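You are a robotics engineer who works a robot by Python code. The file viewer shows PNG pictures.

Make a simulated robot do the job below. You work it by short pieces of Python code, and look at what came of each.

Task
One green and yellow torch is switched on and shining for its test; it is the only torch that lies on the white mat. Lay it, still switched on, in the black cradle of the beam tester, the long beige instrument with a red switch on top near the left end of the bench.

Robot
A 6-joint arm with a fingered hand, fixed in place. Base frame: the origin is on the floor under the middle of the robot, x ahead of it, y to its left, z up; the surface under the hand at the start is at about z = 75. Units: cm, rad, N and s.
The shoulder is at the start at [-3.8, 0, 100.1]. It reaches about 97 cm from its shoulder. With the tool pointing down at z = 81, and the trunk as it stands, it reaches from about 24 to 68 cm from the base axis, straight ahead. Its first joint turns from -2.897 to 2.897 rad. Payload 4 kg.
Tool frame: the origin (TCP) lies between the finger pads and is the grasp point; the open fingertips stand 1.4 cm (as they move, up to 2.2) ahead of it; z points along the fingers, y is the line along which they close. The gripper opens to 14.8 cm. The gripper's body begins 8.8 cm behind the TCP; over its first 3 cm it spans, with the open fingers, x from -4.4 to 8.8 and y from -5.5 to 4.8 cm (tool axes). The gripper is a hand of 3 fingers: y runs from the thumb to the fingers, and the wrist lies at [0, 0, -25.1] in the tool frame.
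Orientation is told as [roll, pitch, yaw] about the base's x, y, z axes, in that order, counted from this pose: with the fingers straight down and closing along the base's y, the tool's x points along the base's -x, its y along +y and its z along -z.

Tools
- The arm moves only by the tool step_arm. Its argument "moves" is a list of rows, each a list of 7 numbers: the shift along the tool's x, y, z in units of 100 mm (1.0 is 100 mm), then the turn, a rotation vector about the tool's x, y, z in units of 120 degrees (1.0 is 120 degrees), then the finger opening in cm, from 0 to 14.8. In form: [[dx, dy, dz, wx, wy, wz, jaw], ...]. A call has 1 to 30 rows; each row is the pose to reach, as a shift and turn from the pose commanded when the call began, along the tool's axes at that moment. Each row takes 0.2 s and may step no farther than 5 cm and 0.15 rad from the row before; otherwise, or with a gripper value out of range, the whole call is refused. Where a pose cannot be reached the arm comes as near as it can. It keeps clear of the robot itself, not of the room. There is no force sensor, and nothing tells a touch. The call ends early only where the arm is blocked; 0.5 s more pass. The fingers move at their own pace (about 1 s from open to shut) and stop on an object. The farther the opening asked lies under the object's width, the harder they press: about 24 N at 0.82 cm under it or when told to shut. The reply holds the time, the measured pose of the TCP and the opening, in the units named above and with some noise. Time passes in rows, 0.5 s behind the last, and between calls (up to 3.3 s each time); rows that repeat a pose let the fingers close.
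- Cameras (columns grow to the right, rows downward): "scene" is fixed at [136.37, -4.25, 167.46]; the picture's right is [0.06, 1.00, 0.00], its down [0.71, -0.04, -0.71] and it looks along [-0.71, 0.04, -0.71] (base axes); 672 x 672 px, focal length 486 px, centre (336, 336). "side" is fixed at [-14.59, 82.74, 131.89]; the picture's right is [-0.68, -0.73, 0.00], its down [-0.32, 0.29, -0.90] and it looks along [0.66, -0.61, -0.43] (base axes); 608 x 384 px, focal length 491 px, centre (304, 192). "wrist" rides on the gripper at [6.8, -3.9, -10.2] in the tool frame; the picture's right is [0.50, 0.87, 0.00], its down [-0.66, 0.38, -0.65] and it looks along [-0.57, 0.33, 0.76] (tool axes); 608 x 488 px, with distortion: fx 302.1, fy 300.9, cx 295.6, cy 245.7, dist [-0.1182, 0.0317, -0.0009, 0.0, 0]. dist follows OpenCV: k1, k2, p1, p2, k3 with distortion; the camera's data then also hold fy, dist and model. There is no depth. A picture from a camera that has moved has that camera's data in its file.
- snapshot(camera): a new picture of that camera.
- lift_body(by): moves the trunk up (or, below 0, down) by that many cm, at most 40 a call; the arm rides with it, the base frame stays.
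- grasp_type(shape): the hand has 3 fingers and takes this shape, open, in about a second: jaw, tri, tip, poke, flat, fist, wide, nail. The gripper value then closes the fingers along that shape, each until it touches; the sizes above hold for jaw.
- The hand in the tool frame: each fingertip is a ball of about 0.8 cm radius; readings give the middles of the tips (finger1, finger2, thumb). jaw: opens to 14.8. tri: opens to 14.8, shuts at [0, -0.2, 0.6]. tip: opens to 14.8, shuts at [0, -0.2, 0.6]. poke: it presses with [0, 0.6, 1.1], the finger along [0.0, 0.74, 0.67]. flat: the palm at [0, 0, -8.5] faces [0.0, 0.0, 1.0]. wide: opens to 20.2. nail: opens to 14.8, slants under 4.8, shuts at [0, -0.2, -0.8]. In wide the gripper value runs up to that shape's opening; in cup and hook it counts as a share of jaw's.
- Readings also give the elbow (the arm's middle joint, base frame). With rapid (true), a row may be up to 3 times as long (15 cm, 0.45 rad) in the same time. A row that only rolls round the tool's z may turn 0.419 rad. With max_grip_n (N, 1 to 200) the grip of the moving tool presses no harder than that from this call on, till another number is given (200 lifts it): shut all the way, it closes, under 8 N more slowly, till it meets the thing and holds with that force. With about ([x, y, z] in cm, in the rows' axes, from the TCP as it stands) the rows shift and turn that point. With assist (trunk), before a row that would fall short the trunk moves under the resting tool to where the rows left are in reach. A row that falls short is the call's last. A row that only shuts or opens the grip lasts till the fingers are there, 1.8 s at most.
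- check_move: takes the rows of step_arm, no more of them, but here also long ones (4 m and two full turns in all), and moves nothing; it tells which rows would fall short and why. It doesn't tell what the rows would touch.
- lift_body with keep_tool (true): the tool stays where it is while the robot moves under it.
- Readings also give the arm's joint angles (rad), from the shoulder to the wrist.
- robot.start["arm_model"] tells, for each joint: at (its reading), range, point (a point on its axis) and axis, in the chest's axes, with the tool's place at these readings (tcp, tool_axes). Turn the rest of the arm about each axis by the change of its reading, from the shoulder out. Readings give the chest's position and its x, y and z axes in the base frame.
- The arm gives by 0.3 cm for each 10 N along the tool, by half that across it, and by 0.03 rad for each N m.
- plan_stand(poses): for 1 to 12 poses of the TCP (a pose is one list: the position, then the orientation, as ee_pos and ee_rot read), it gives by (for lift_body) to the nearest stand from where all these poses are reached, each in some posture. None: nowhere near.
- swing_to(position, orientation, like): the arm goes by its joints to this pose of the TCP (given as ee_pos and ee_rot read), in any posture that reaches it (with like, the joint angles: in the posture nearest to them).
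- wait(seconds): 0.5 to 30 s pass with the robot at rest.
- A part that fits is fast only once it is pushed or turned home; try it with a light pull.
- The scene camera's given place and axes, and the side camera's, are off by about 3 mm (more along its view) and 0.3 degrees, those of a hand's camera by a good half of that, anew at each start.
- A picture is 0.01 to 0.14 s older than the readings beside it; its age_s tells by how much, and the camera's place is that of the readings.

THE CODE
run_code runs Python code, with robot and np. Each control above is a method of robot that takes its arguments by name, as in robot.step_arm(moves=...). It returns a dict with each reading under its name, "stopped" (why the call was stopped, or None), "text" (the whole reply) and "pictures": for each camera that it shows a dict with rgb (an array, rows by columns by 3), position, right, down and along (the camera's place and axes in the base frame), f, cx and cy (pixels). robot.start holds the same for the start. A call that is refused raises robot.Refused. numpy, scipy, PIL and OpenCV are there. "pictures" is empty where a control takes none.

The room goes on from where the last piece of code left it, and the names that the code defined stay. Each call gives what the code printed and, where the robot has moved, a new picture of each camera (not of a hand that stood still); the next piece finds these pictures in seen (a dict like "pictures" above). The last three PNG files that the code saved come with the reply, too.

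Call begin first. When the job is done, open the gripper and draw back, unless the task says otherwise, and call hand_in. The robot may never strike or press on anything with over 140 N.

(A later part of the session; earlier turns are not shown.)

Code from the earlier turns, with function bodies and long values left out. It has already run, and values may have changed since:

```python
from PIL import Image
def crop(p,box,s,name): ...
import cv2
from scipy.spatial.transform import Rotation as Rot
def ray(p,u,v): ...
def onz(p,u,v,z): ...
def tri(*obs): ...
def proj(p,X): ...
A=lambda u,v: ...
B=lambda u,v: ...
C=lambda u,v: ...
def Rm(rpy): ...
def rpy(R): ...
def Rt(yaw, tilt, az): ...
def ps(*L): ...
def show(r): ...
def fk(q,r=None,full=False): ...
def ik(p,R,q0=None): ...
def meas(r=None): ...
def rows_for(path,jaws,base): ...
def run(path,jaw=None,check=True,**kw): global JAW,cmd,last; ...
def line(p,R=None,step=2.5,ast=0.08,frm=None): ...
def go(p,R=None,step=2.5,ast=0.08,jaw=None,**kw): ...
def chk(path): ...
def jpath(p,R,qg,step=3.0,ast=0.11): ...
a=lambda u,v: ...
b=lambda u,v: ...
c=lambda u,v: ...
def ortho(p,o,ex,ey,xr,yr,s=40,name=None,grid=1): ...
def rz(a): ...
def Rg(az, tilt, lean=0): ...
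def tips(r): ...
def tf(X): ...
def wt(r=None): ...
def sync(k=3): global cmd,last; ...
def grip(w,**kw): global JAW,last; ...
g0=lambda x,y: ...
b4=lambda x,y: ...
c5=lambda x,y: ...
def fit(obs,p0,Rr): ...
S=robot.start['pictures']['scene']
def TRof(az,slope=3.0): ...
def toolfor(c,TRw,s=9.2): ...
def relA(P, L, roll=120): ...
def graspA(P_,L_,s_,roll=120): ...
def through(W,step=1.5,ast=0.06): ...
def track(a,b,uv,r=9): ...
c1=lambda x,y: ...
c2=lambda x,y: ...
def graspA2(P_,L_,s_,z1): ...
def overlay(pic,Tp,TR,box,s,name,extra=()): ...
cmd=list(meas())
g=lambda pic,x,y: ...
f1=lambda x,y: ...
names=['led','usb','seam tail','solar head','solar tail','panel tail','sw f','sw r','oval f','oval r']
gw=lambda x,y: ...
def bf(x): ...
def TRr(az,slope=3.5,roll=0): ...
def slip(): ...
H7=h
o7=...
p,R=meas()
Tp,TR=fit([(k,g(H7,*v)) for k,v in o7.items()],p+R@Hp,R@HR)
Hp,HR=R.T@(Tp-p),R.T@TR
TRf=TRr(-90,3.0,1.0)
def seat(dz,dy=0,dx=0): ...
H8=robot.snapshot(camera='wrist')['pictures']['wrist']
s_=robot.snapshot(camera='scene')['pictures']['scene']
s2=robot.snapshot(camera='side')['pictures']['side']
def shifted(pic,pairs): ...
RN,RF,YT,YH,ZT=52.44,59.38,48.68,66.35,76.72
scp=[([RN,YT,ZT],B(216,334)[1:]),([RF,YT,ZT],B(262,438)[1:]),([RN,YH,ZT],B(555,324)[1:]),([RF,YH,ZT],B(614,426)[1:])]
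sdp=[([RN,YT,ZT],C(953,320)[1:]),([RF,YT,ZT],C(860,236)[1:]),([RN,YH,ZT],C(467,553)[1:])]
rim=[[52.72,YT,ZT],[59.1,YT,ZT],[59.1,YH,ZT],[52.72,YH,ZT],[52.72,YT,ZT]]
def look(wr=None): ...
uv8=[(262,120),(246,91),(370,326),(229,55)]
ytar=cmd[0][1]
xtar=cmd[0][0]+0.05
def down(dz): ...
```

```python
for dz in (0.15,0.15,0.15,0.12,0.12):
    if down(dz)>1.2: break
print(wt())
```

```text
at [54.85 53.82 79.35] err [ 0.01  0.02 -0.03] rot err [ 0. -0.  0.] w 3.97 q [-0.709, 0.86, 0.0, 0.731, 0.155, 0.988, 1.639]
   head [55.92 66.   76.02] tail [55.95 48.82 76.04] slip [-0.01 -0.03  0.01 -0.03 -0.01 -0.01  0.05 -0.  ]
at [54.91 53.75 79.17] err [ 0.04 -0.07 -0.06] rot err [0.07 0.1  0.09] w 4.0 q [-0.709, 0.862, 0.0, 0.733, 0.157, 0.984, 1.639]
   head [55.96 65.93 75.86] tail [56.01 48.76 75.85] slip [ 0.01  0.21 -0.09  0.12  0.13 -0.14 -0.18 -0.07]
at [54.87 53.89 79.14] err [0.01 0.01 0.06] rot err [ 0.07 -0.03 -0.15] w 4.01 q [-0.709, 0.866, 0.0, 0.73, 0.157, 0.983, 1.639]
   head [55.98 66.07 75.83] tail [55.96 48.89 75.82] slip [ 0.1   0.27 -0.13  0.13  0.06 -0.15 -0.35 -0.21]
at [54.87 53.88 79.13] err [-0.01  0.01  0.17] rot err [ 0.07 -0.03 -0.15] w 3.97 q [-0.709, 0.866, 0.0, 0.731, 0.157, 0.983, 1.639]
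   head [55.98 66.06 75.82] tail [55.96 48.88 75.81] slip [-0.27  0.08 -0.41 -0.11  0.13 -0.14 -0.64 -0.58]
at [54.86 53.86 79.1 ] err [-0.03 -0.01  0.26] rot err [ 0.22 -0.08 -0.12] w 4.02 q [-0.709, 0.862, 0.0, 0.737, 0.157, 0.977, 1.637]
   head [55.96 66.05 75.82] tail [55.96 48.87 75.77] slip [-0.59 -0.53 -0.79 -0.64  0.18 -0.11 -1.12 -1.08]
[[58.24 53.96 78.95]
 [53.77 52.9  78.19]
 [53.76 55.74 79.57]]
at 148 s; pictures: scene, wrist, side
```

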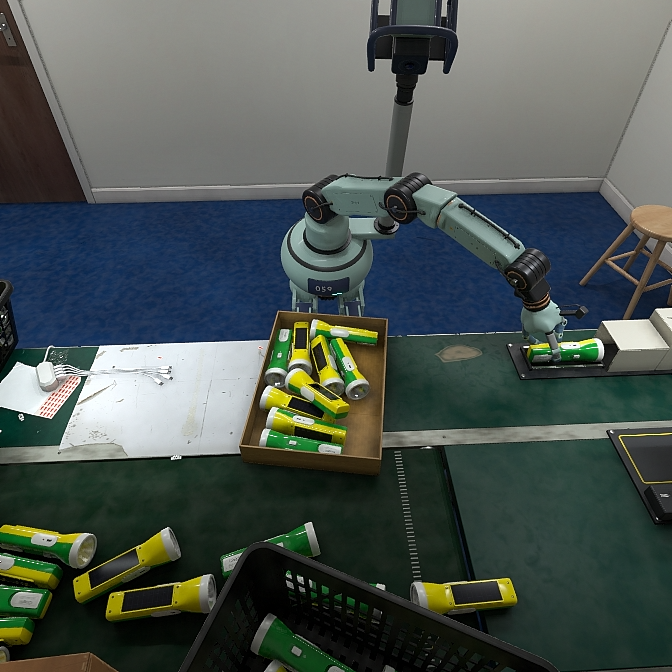

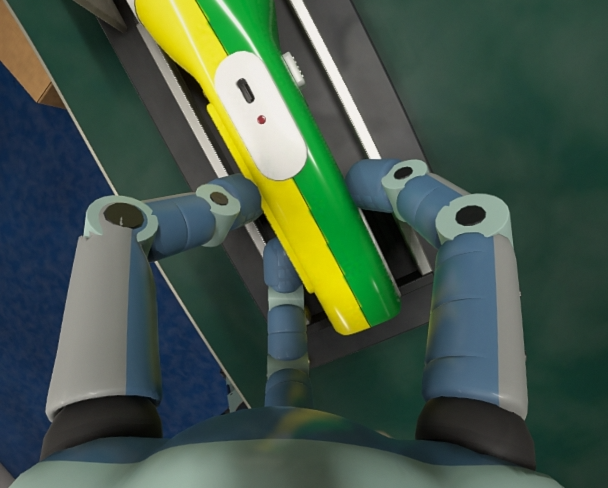

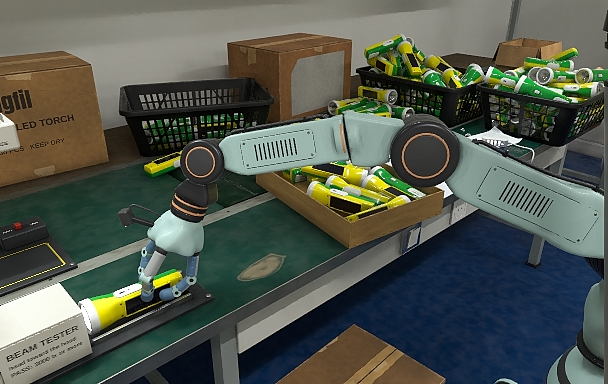

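```python
go(cmd[0]+[0,0,0.25],step=0.25)
grip(5.3);print(wt())
go(cmd[0]+[0.3,0,0.6],step=0.3)
grip(6.4);print(wt())
go(cmd[0]+[0,-0.5,3.5],step=0.6)
s2=robot.snapshot(camera='side')['pictures']['side'];crop(s2,(60,240,220,360),7,'c.png')
```

```text
at [54.85 53.85 79.14] err [-0.04 -0.02  0.05] rot err [ 0.03 -0.05 -0.06] w 4.02 q [-0.709, 0.864, 0.0, 0.735, 0.157, 0.981, 1.637]
None 5.23 [[3.07, 1.8, 0.54], [-2.7, 1.44, 0.51], [0.1, -3.41, 0.53]] [54.85, 53.9, 79.3] [-0.354, 0.331, -2.665]
[[58.44 54.07 79.23]
 [53.4  51.83 77.5 ]
 [53.18 56.85 79.98]]
at [55.31 53.81 79.8 ] err [ 0.12 -0.06  0.11] rot err [-0.    0.13 -0.1 ] w 5.23 q [-0.705, 0.88, 0.0, 0.681, 0.155, 1.019, 1.641]
None 6.18 [[3.42, 1.94, 0.63], [-3.44, 1.92, 0.61], [-0.03, -3.94, 0.63]] [55.32, 53.81, 79.8] [-0.354, 0.333, -2.667]
[[59.29 54.05 79.72]
 [53.51 51.1  77.51]
 [53.28 57.16 80.52]]
at [55.33 53.29 83.3 ] err [ 0.14 -0.08  0.11] rot err [-0.    0.13 -0.04] w 6.18 q [-0.707, 0.846, 0.0, 0.648, 0.148, 1.082, 1.655]
at 154 s; pictures: scene, wrist, side, c.png
```

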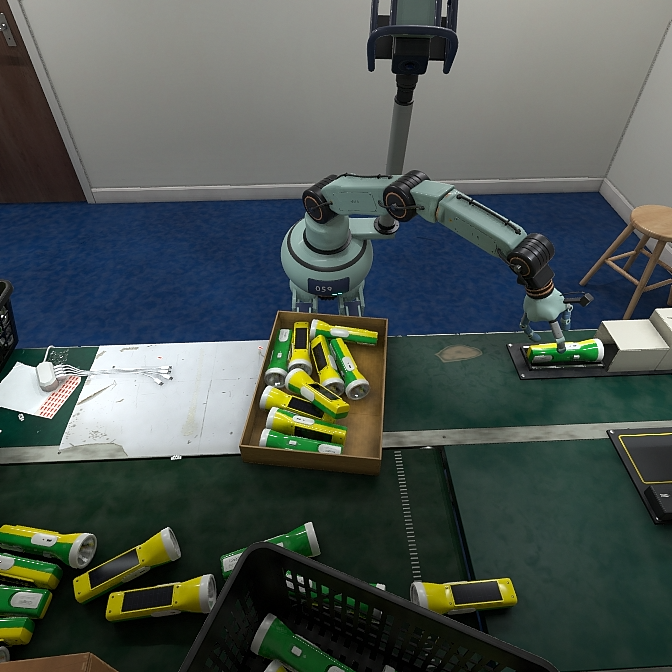

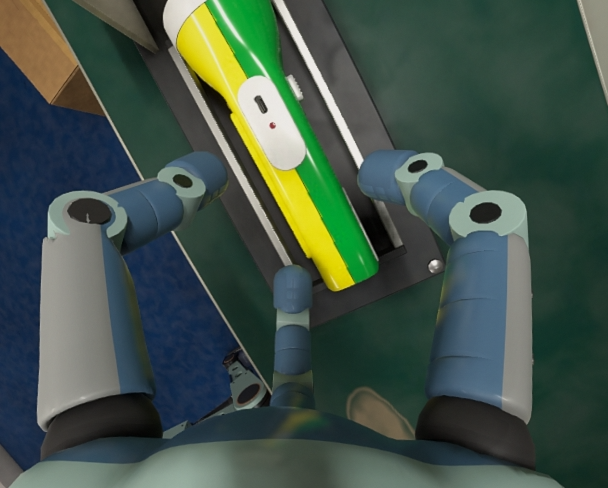

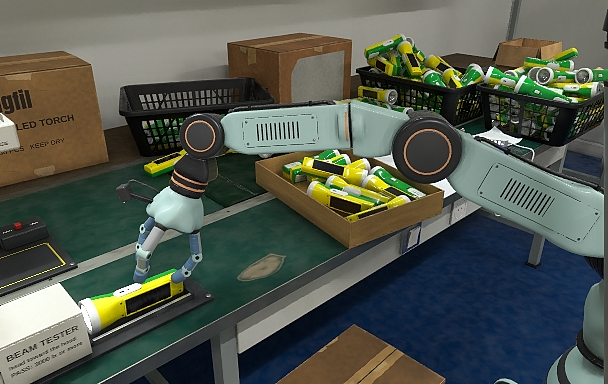

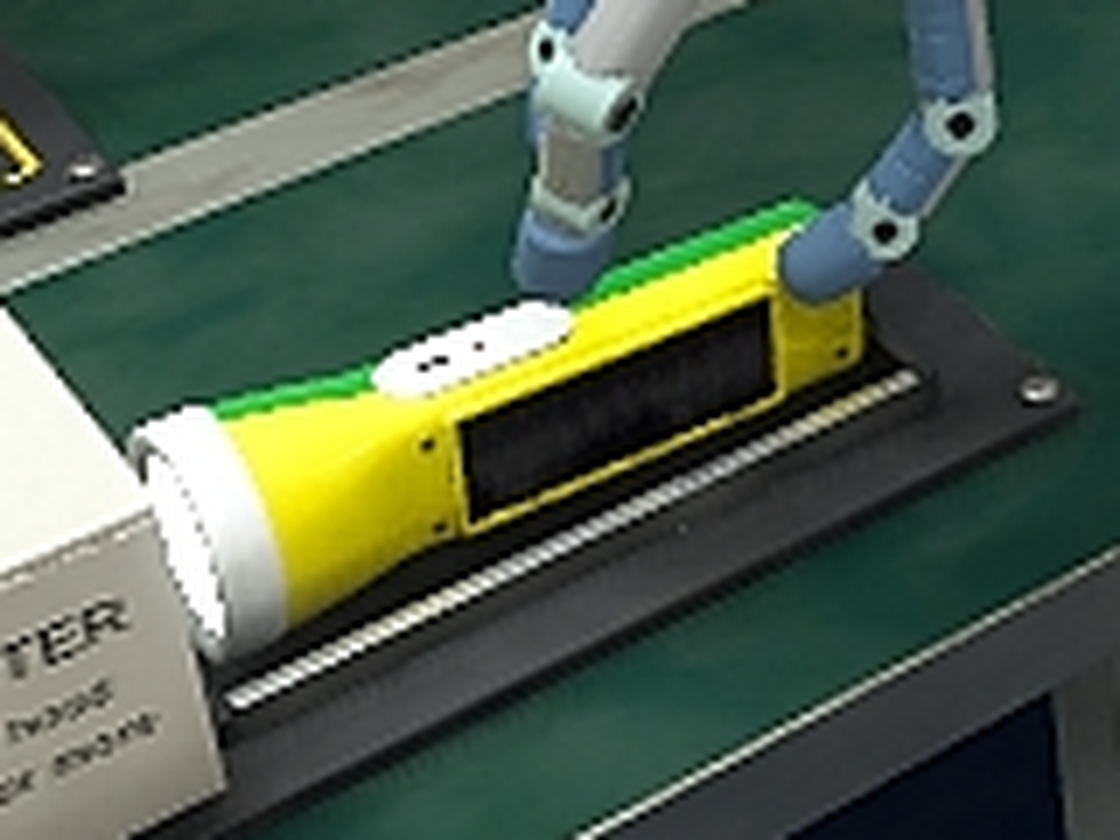

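```python
go(cmd[0]+[-0.5,-0.5,3.5],step=1.0)
E1=robot.snapshot(camera='wrist')['pictures']['wrist']
go([50,38,98],step=2.0)
grip(14.8,max_grip_n=200)
last=robot.wait(seconds=3)
a_=robot.snapshot(camera='scene')['pictures']['scene'];b_=robot.snapshot(camera='side')['pictures']['side']
crop(E1,(120,0,460,320),3,'a.png')
d=np.abs(cv2.GaussianBlur(a_['rgb'],(3,3),0).astype(int)-cv2.GaussianBlur(S['rgb'],(3,3),0).astype(int)).max(2)
Image.fromarray(np.clip(d*3,0,255).astype('u1')).resize((1008,1008)).save('b.png')
i1=Image.fromarray(a_['rgb']).crop((500,305,640,390)).resize((1120,680),Image.LANCZOS);i2=Image.fromarray(b_['rgb']).crop((60,260,220,360)).resize((1120,700),Image.LANCZOS)
Image.fromarray(np.vstack([i1,i2])).save('c.png')
```

```text
at [54.74 52.83 86.71] err [ 0.05 -0.04  0.02] rot err [-0.   -0.   -0.06] w 6.18 q [-0.716, 0.812, 0.0, 0.614, 0.14, 1.148, 1.676]
at [50.01 38.08 98.09] err [0.01 0.08 0.09] rot err [ 0.1   0.05 -0.02] w 6.18 q [-0.583, 0.298, 0.0, 1.18, 0.22, 1.121, 1.522]
None 14.81 [[7.1, 4.08, 0.58], [-7.03, 4.14, 0.58], [0.01, -8.28, 0.55]] [50.01, 38.04, 98.21] [-0.35, 0.332, -2.667]
at 162 s; pictures: scene, wrist, side, a.png, b.png, c.png
```

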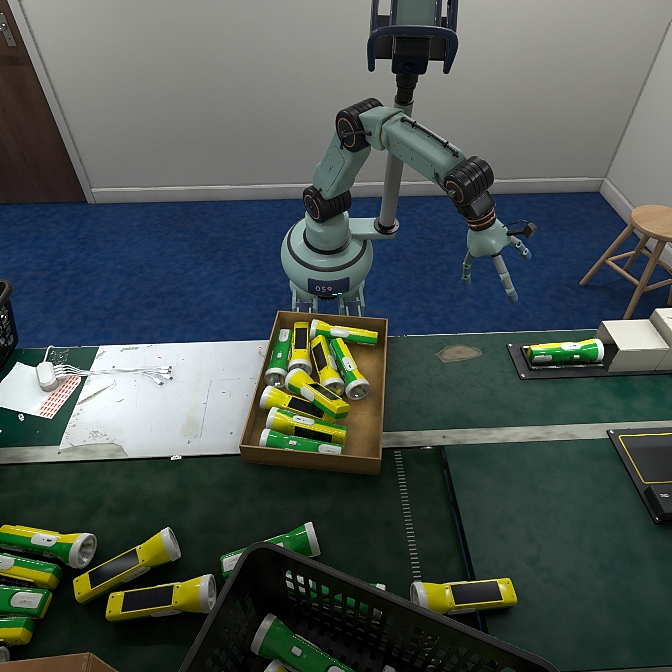

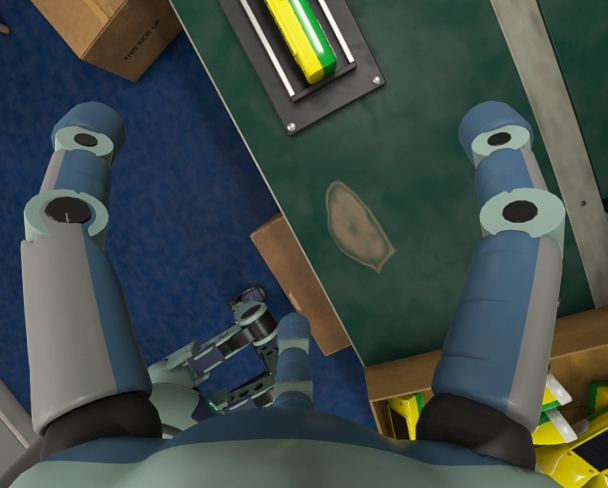

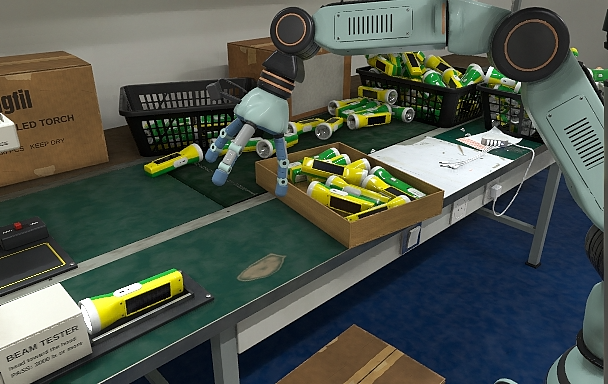

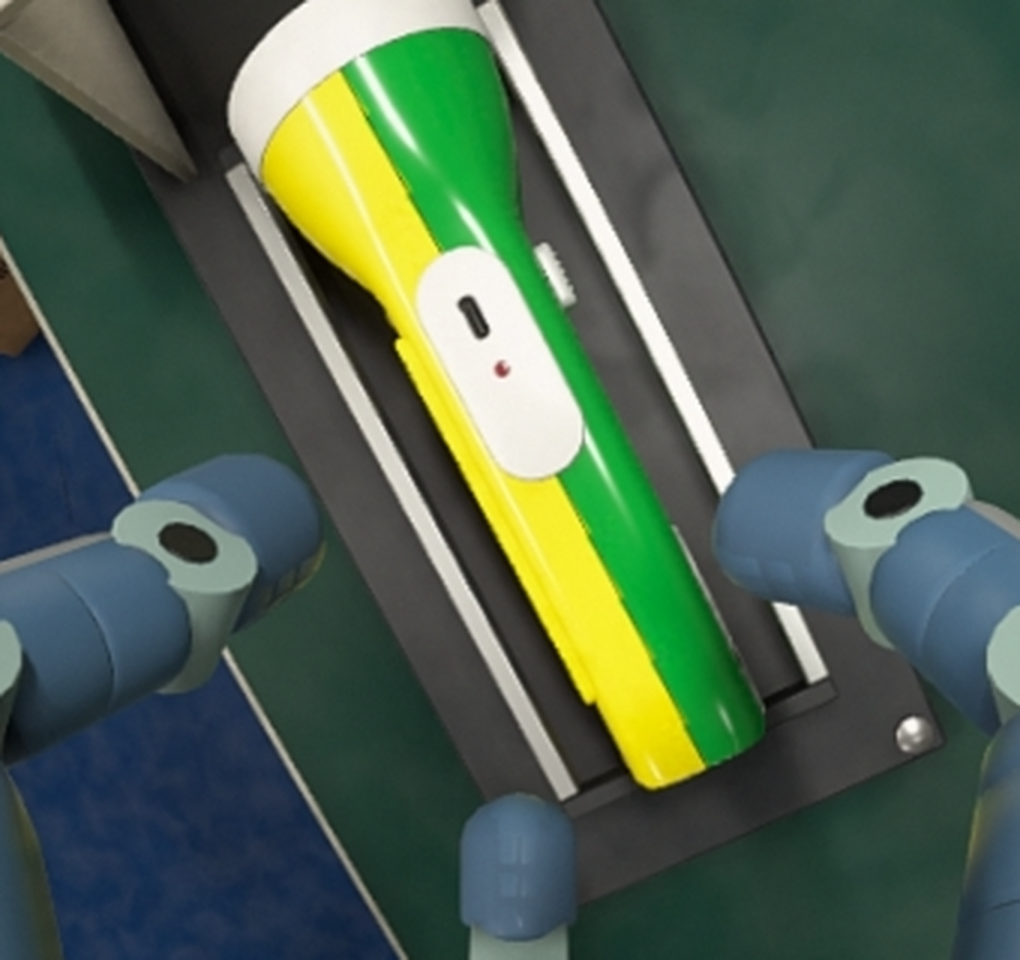

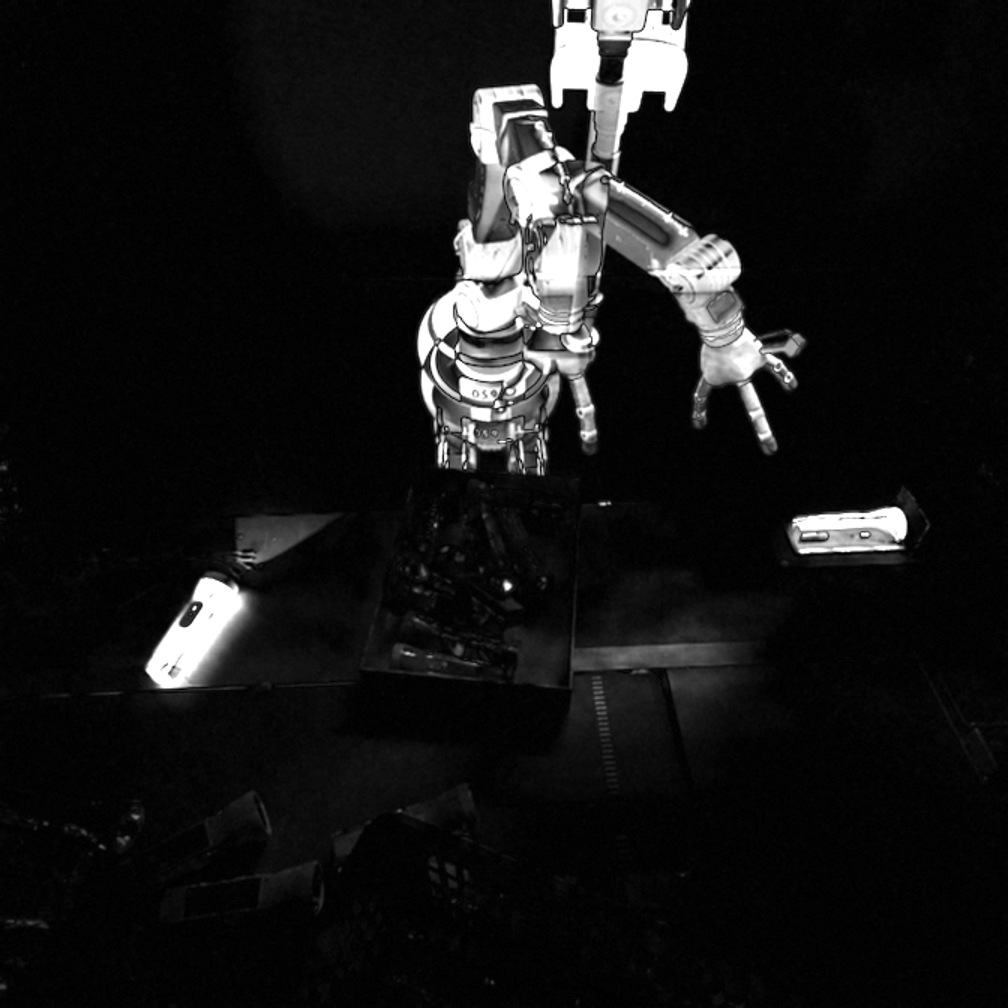

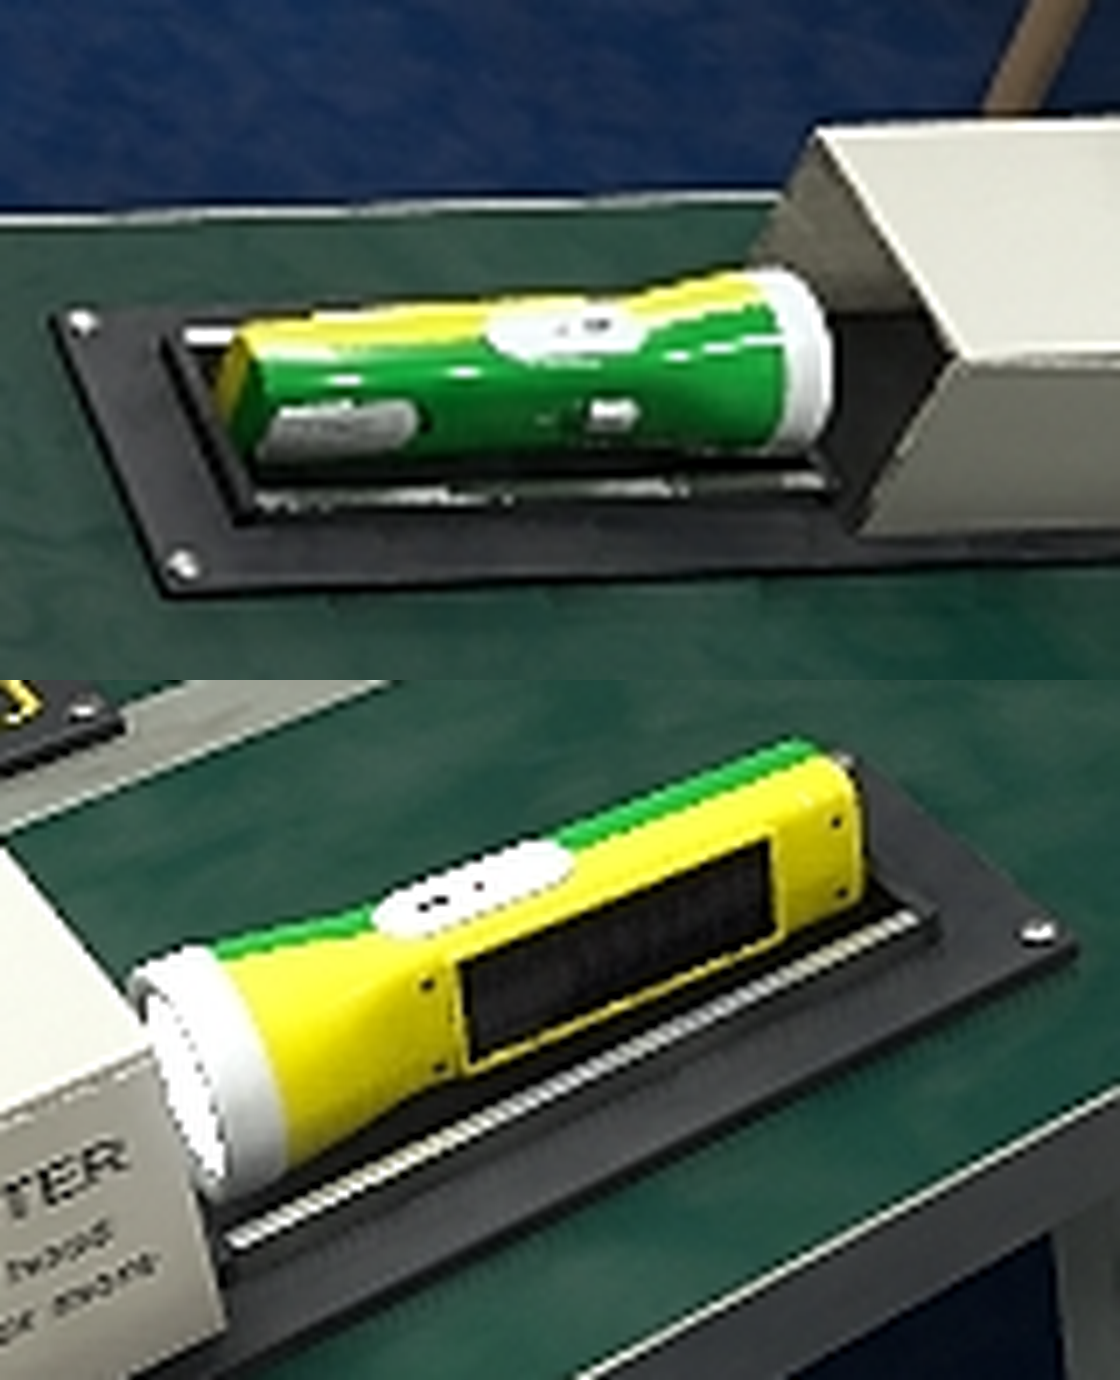

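```python
e1=lambda x,y:(E1,120+x/3-.5,y/3-.5)
ob={'led':(502,369),'usb':(474,317),'seam tail':(706,767),'solar head':(397,340),'solar tail':(588,703),'sw f':(548,243),'sw r':(577,298),'oval f':(441,252),'oval r':(558,476),'seam head':(342,69)}
Tp,TR=fit([(k,e1(*v)) for k,v in ob.items()],np.array([56,66,78.7]),TRof(-90))
print('head bottom',Tp+TR@[0,0,-2.9],'tail bottom',Tp+TR@[17.15,0,-2],'rot',Rot.from_matrix(TRof(-90).T@TR).as_rotvec()*57.3)
```

```text
res [-0.07 -0.09 -0.05 -0.45 -0.35  0.34  0.26 -0.08  0.54 -0.65 -0.2  -0.46
  0.24  1.3   0.19  0.05 -0.07  0.18 -0.45 -0.11]
head bottom [56.14 65.95 75.76] tail bottom [56.1  48.78 75.81] rot [ 0.69 -0.17 -0.09]
at 162 s; pictures: none, as the robot has not moved
```

Request:
hand_in()

```text
Handed in.
```

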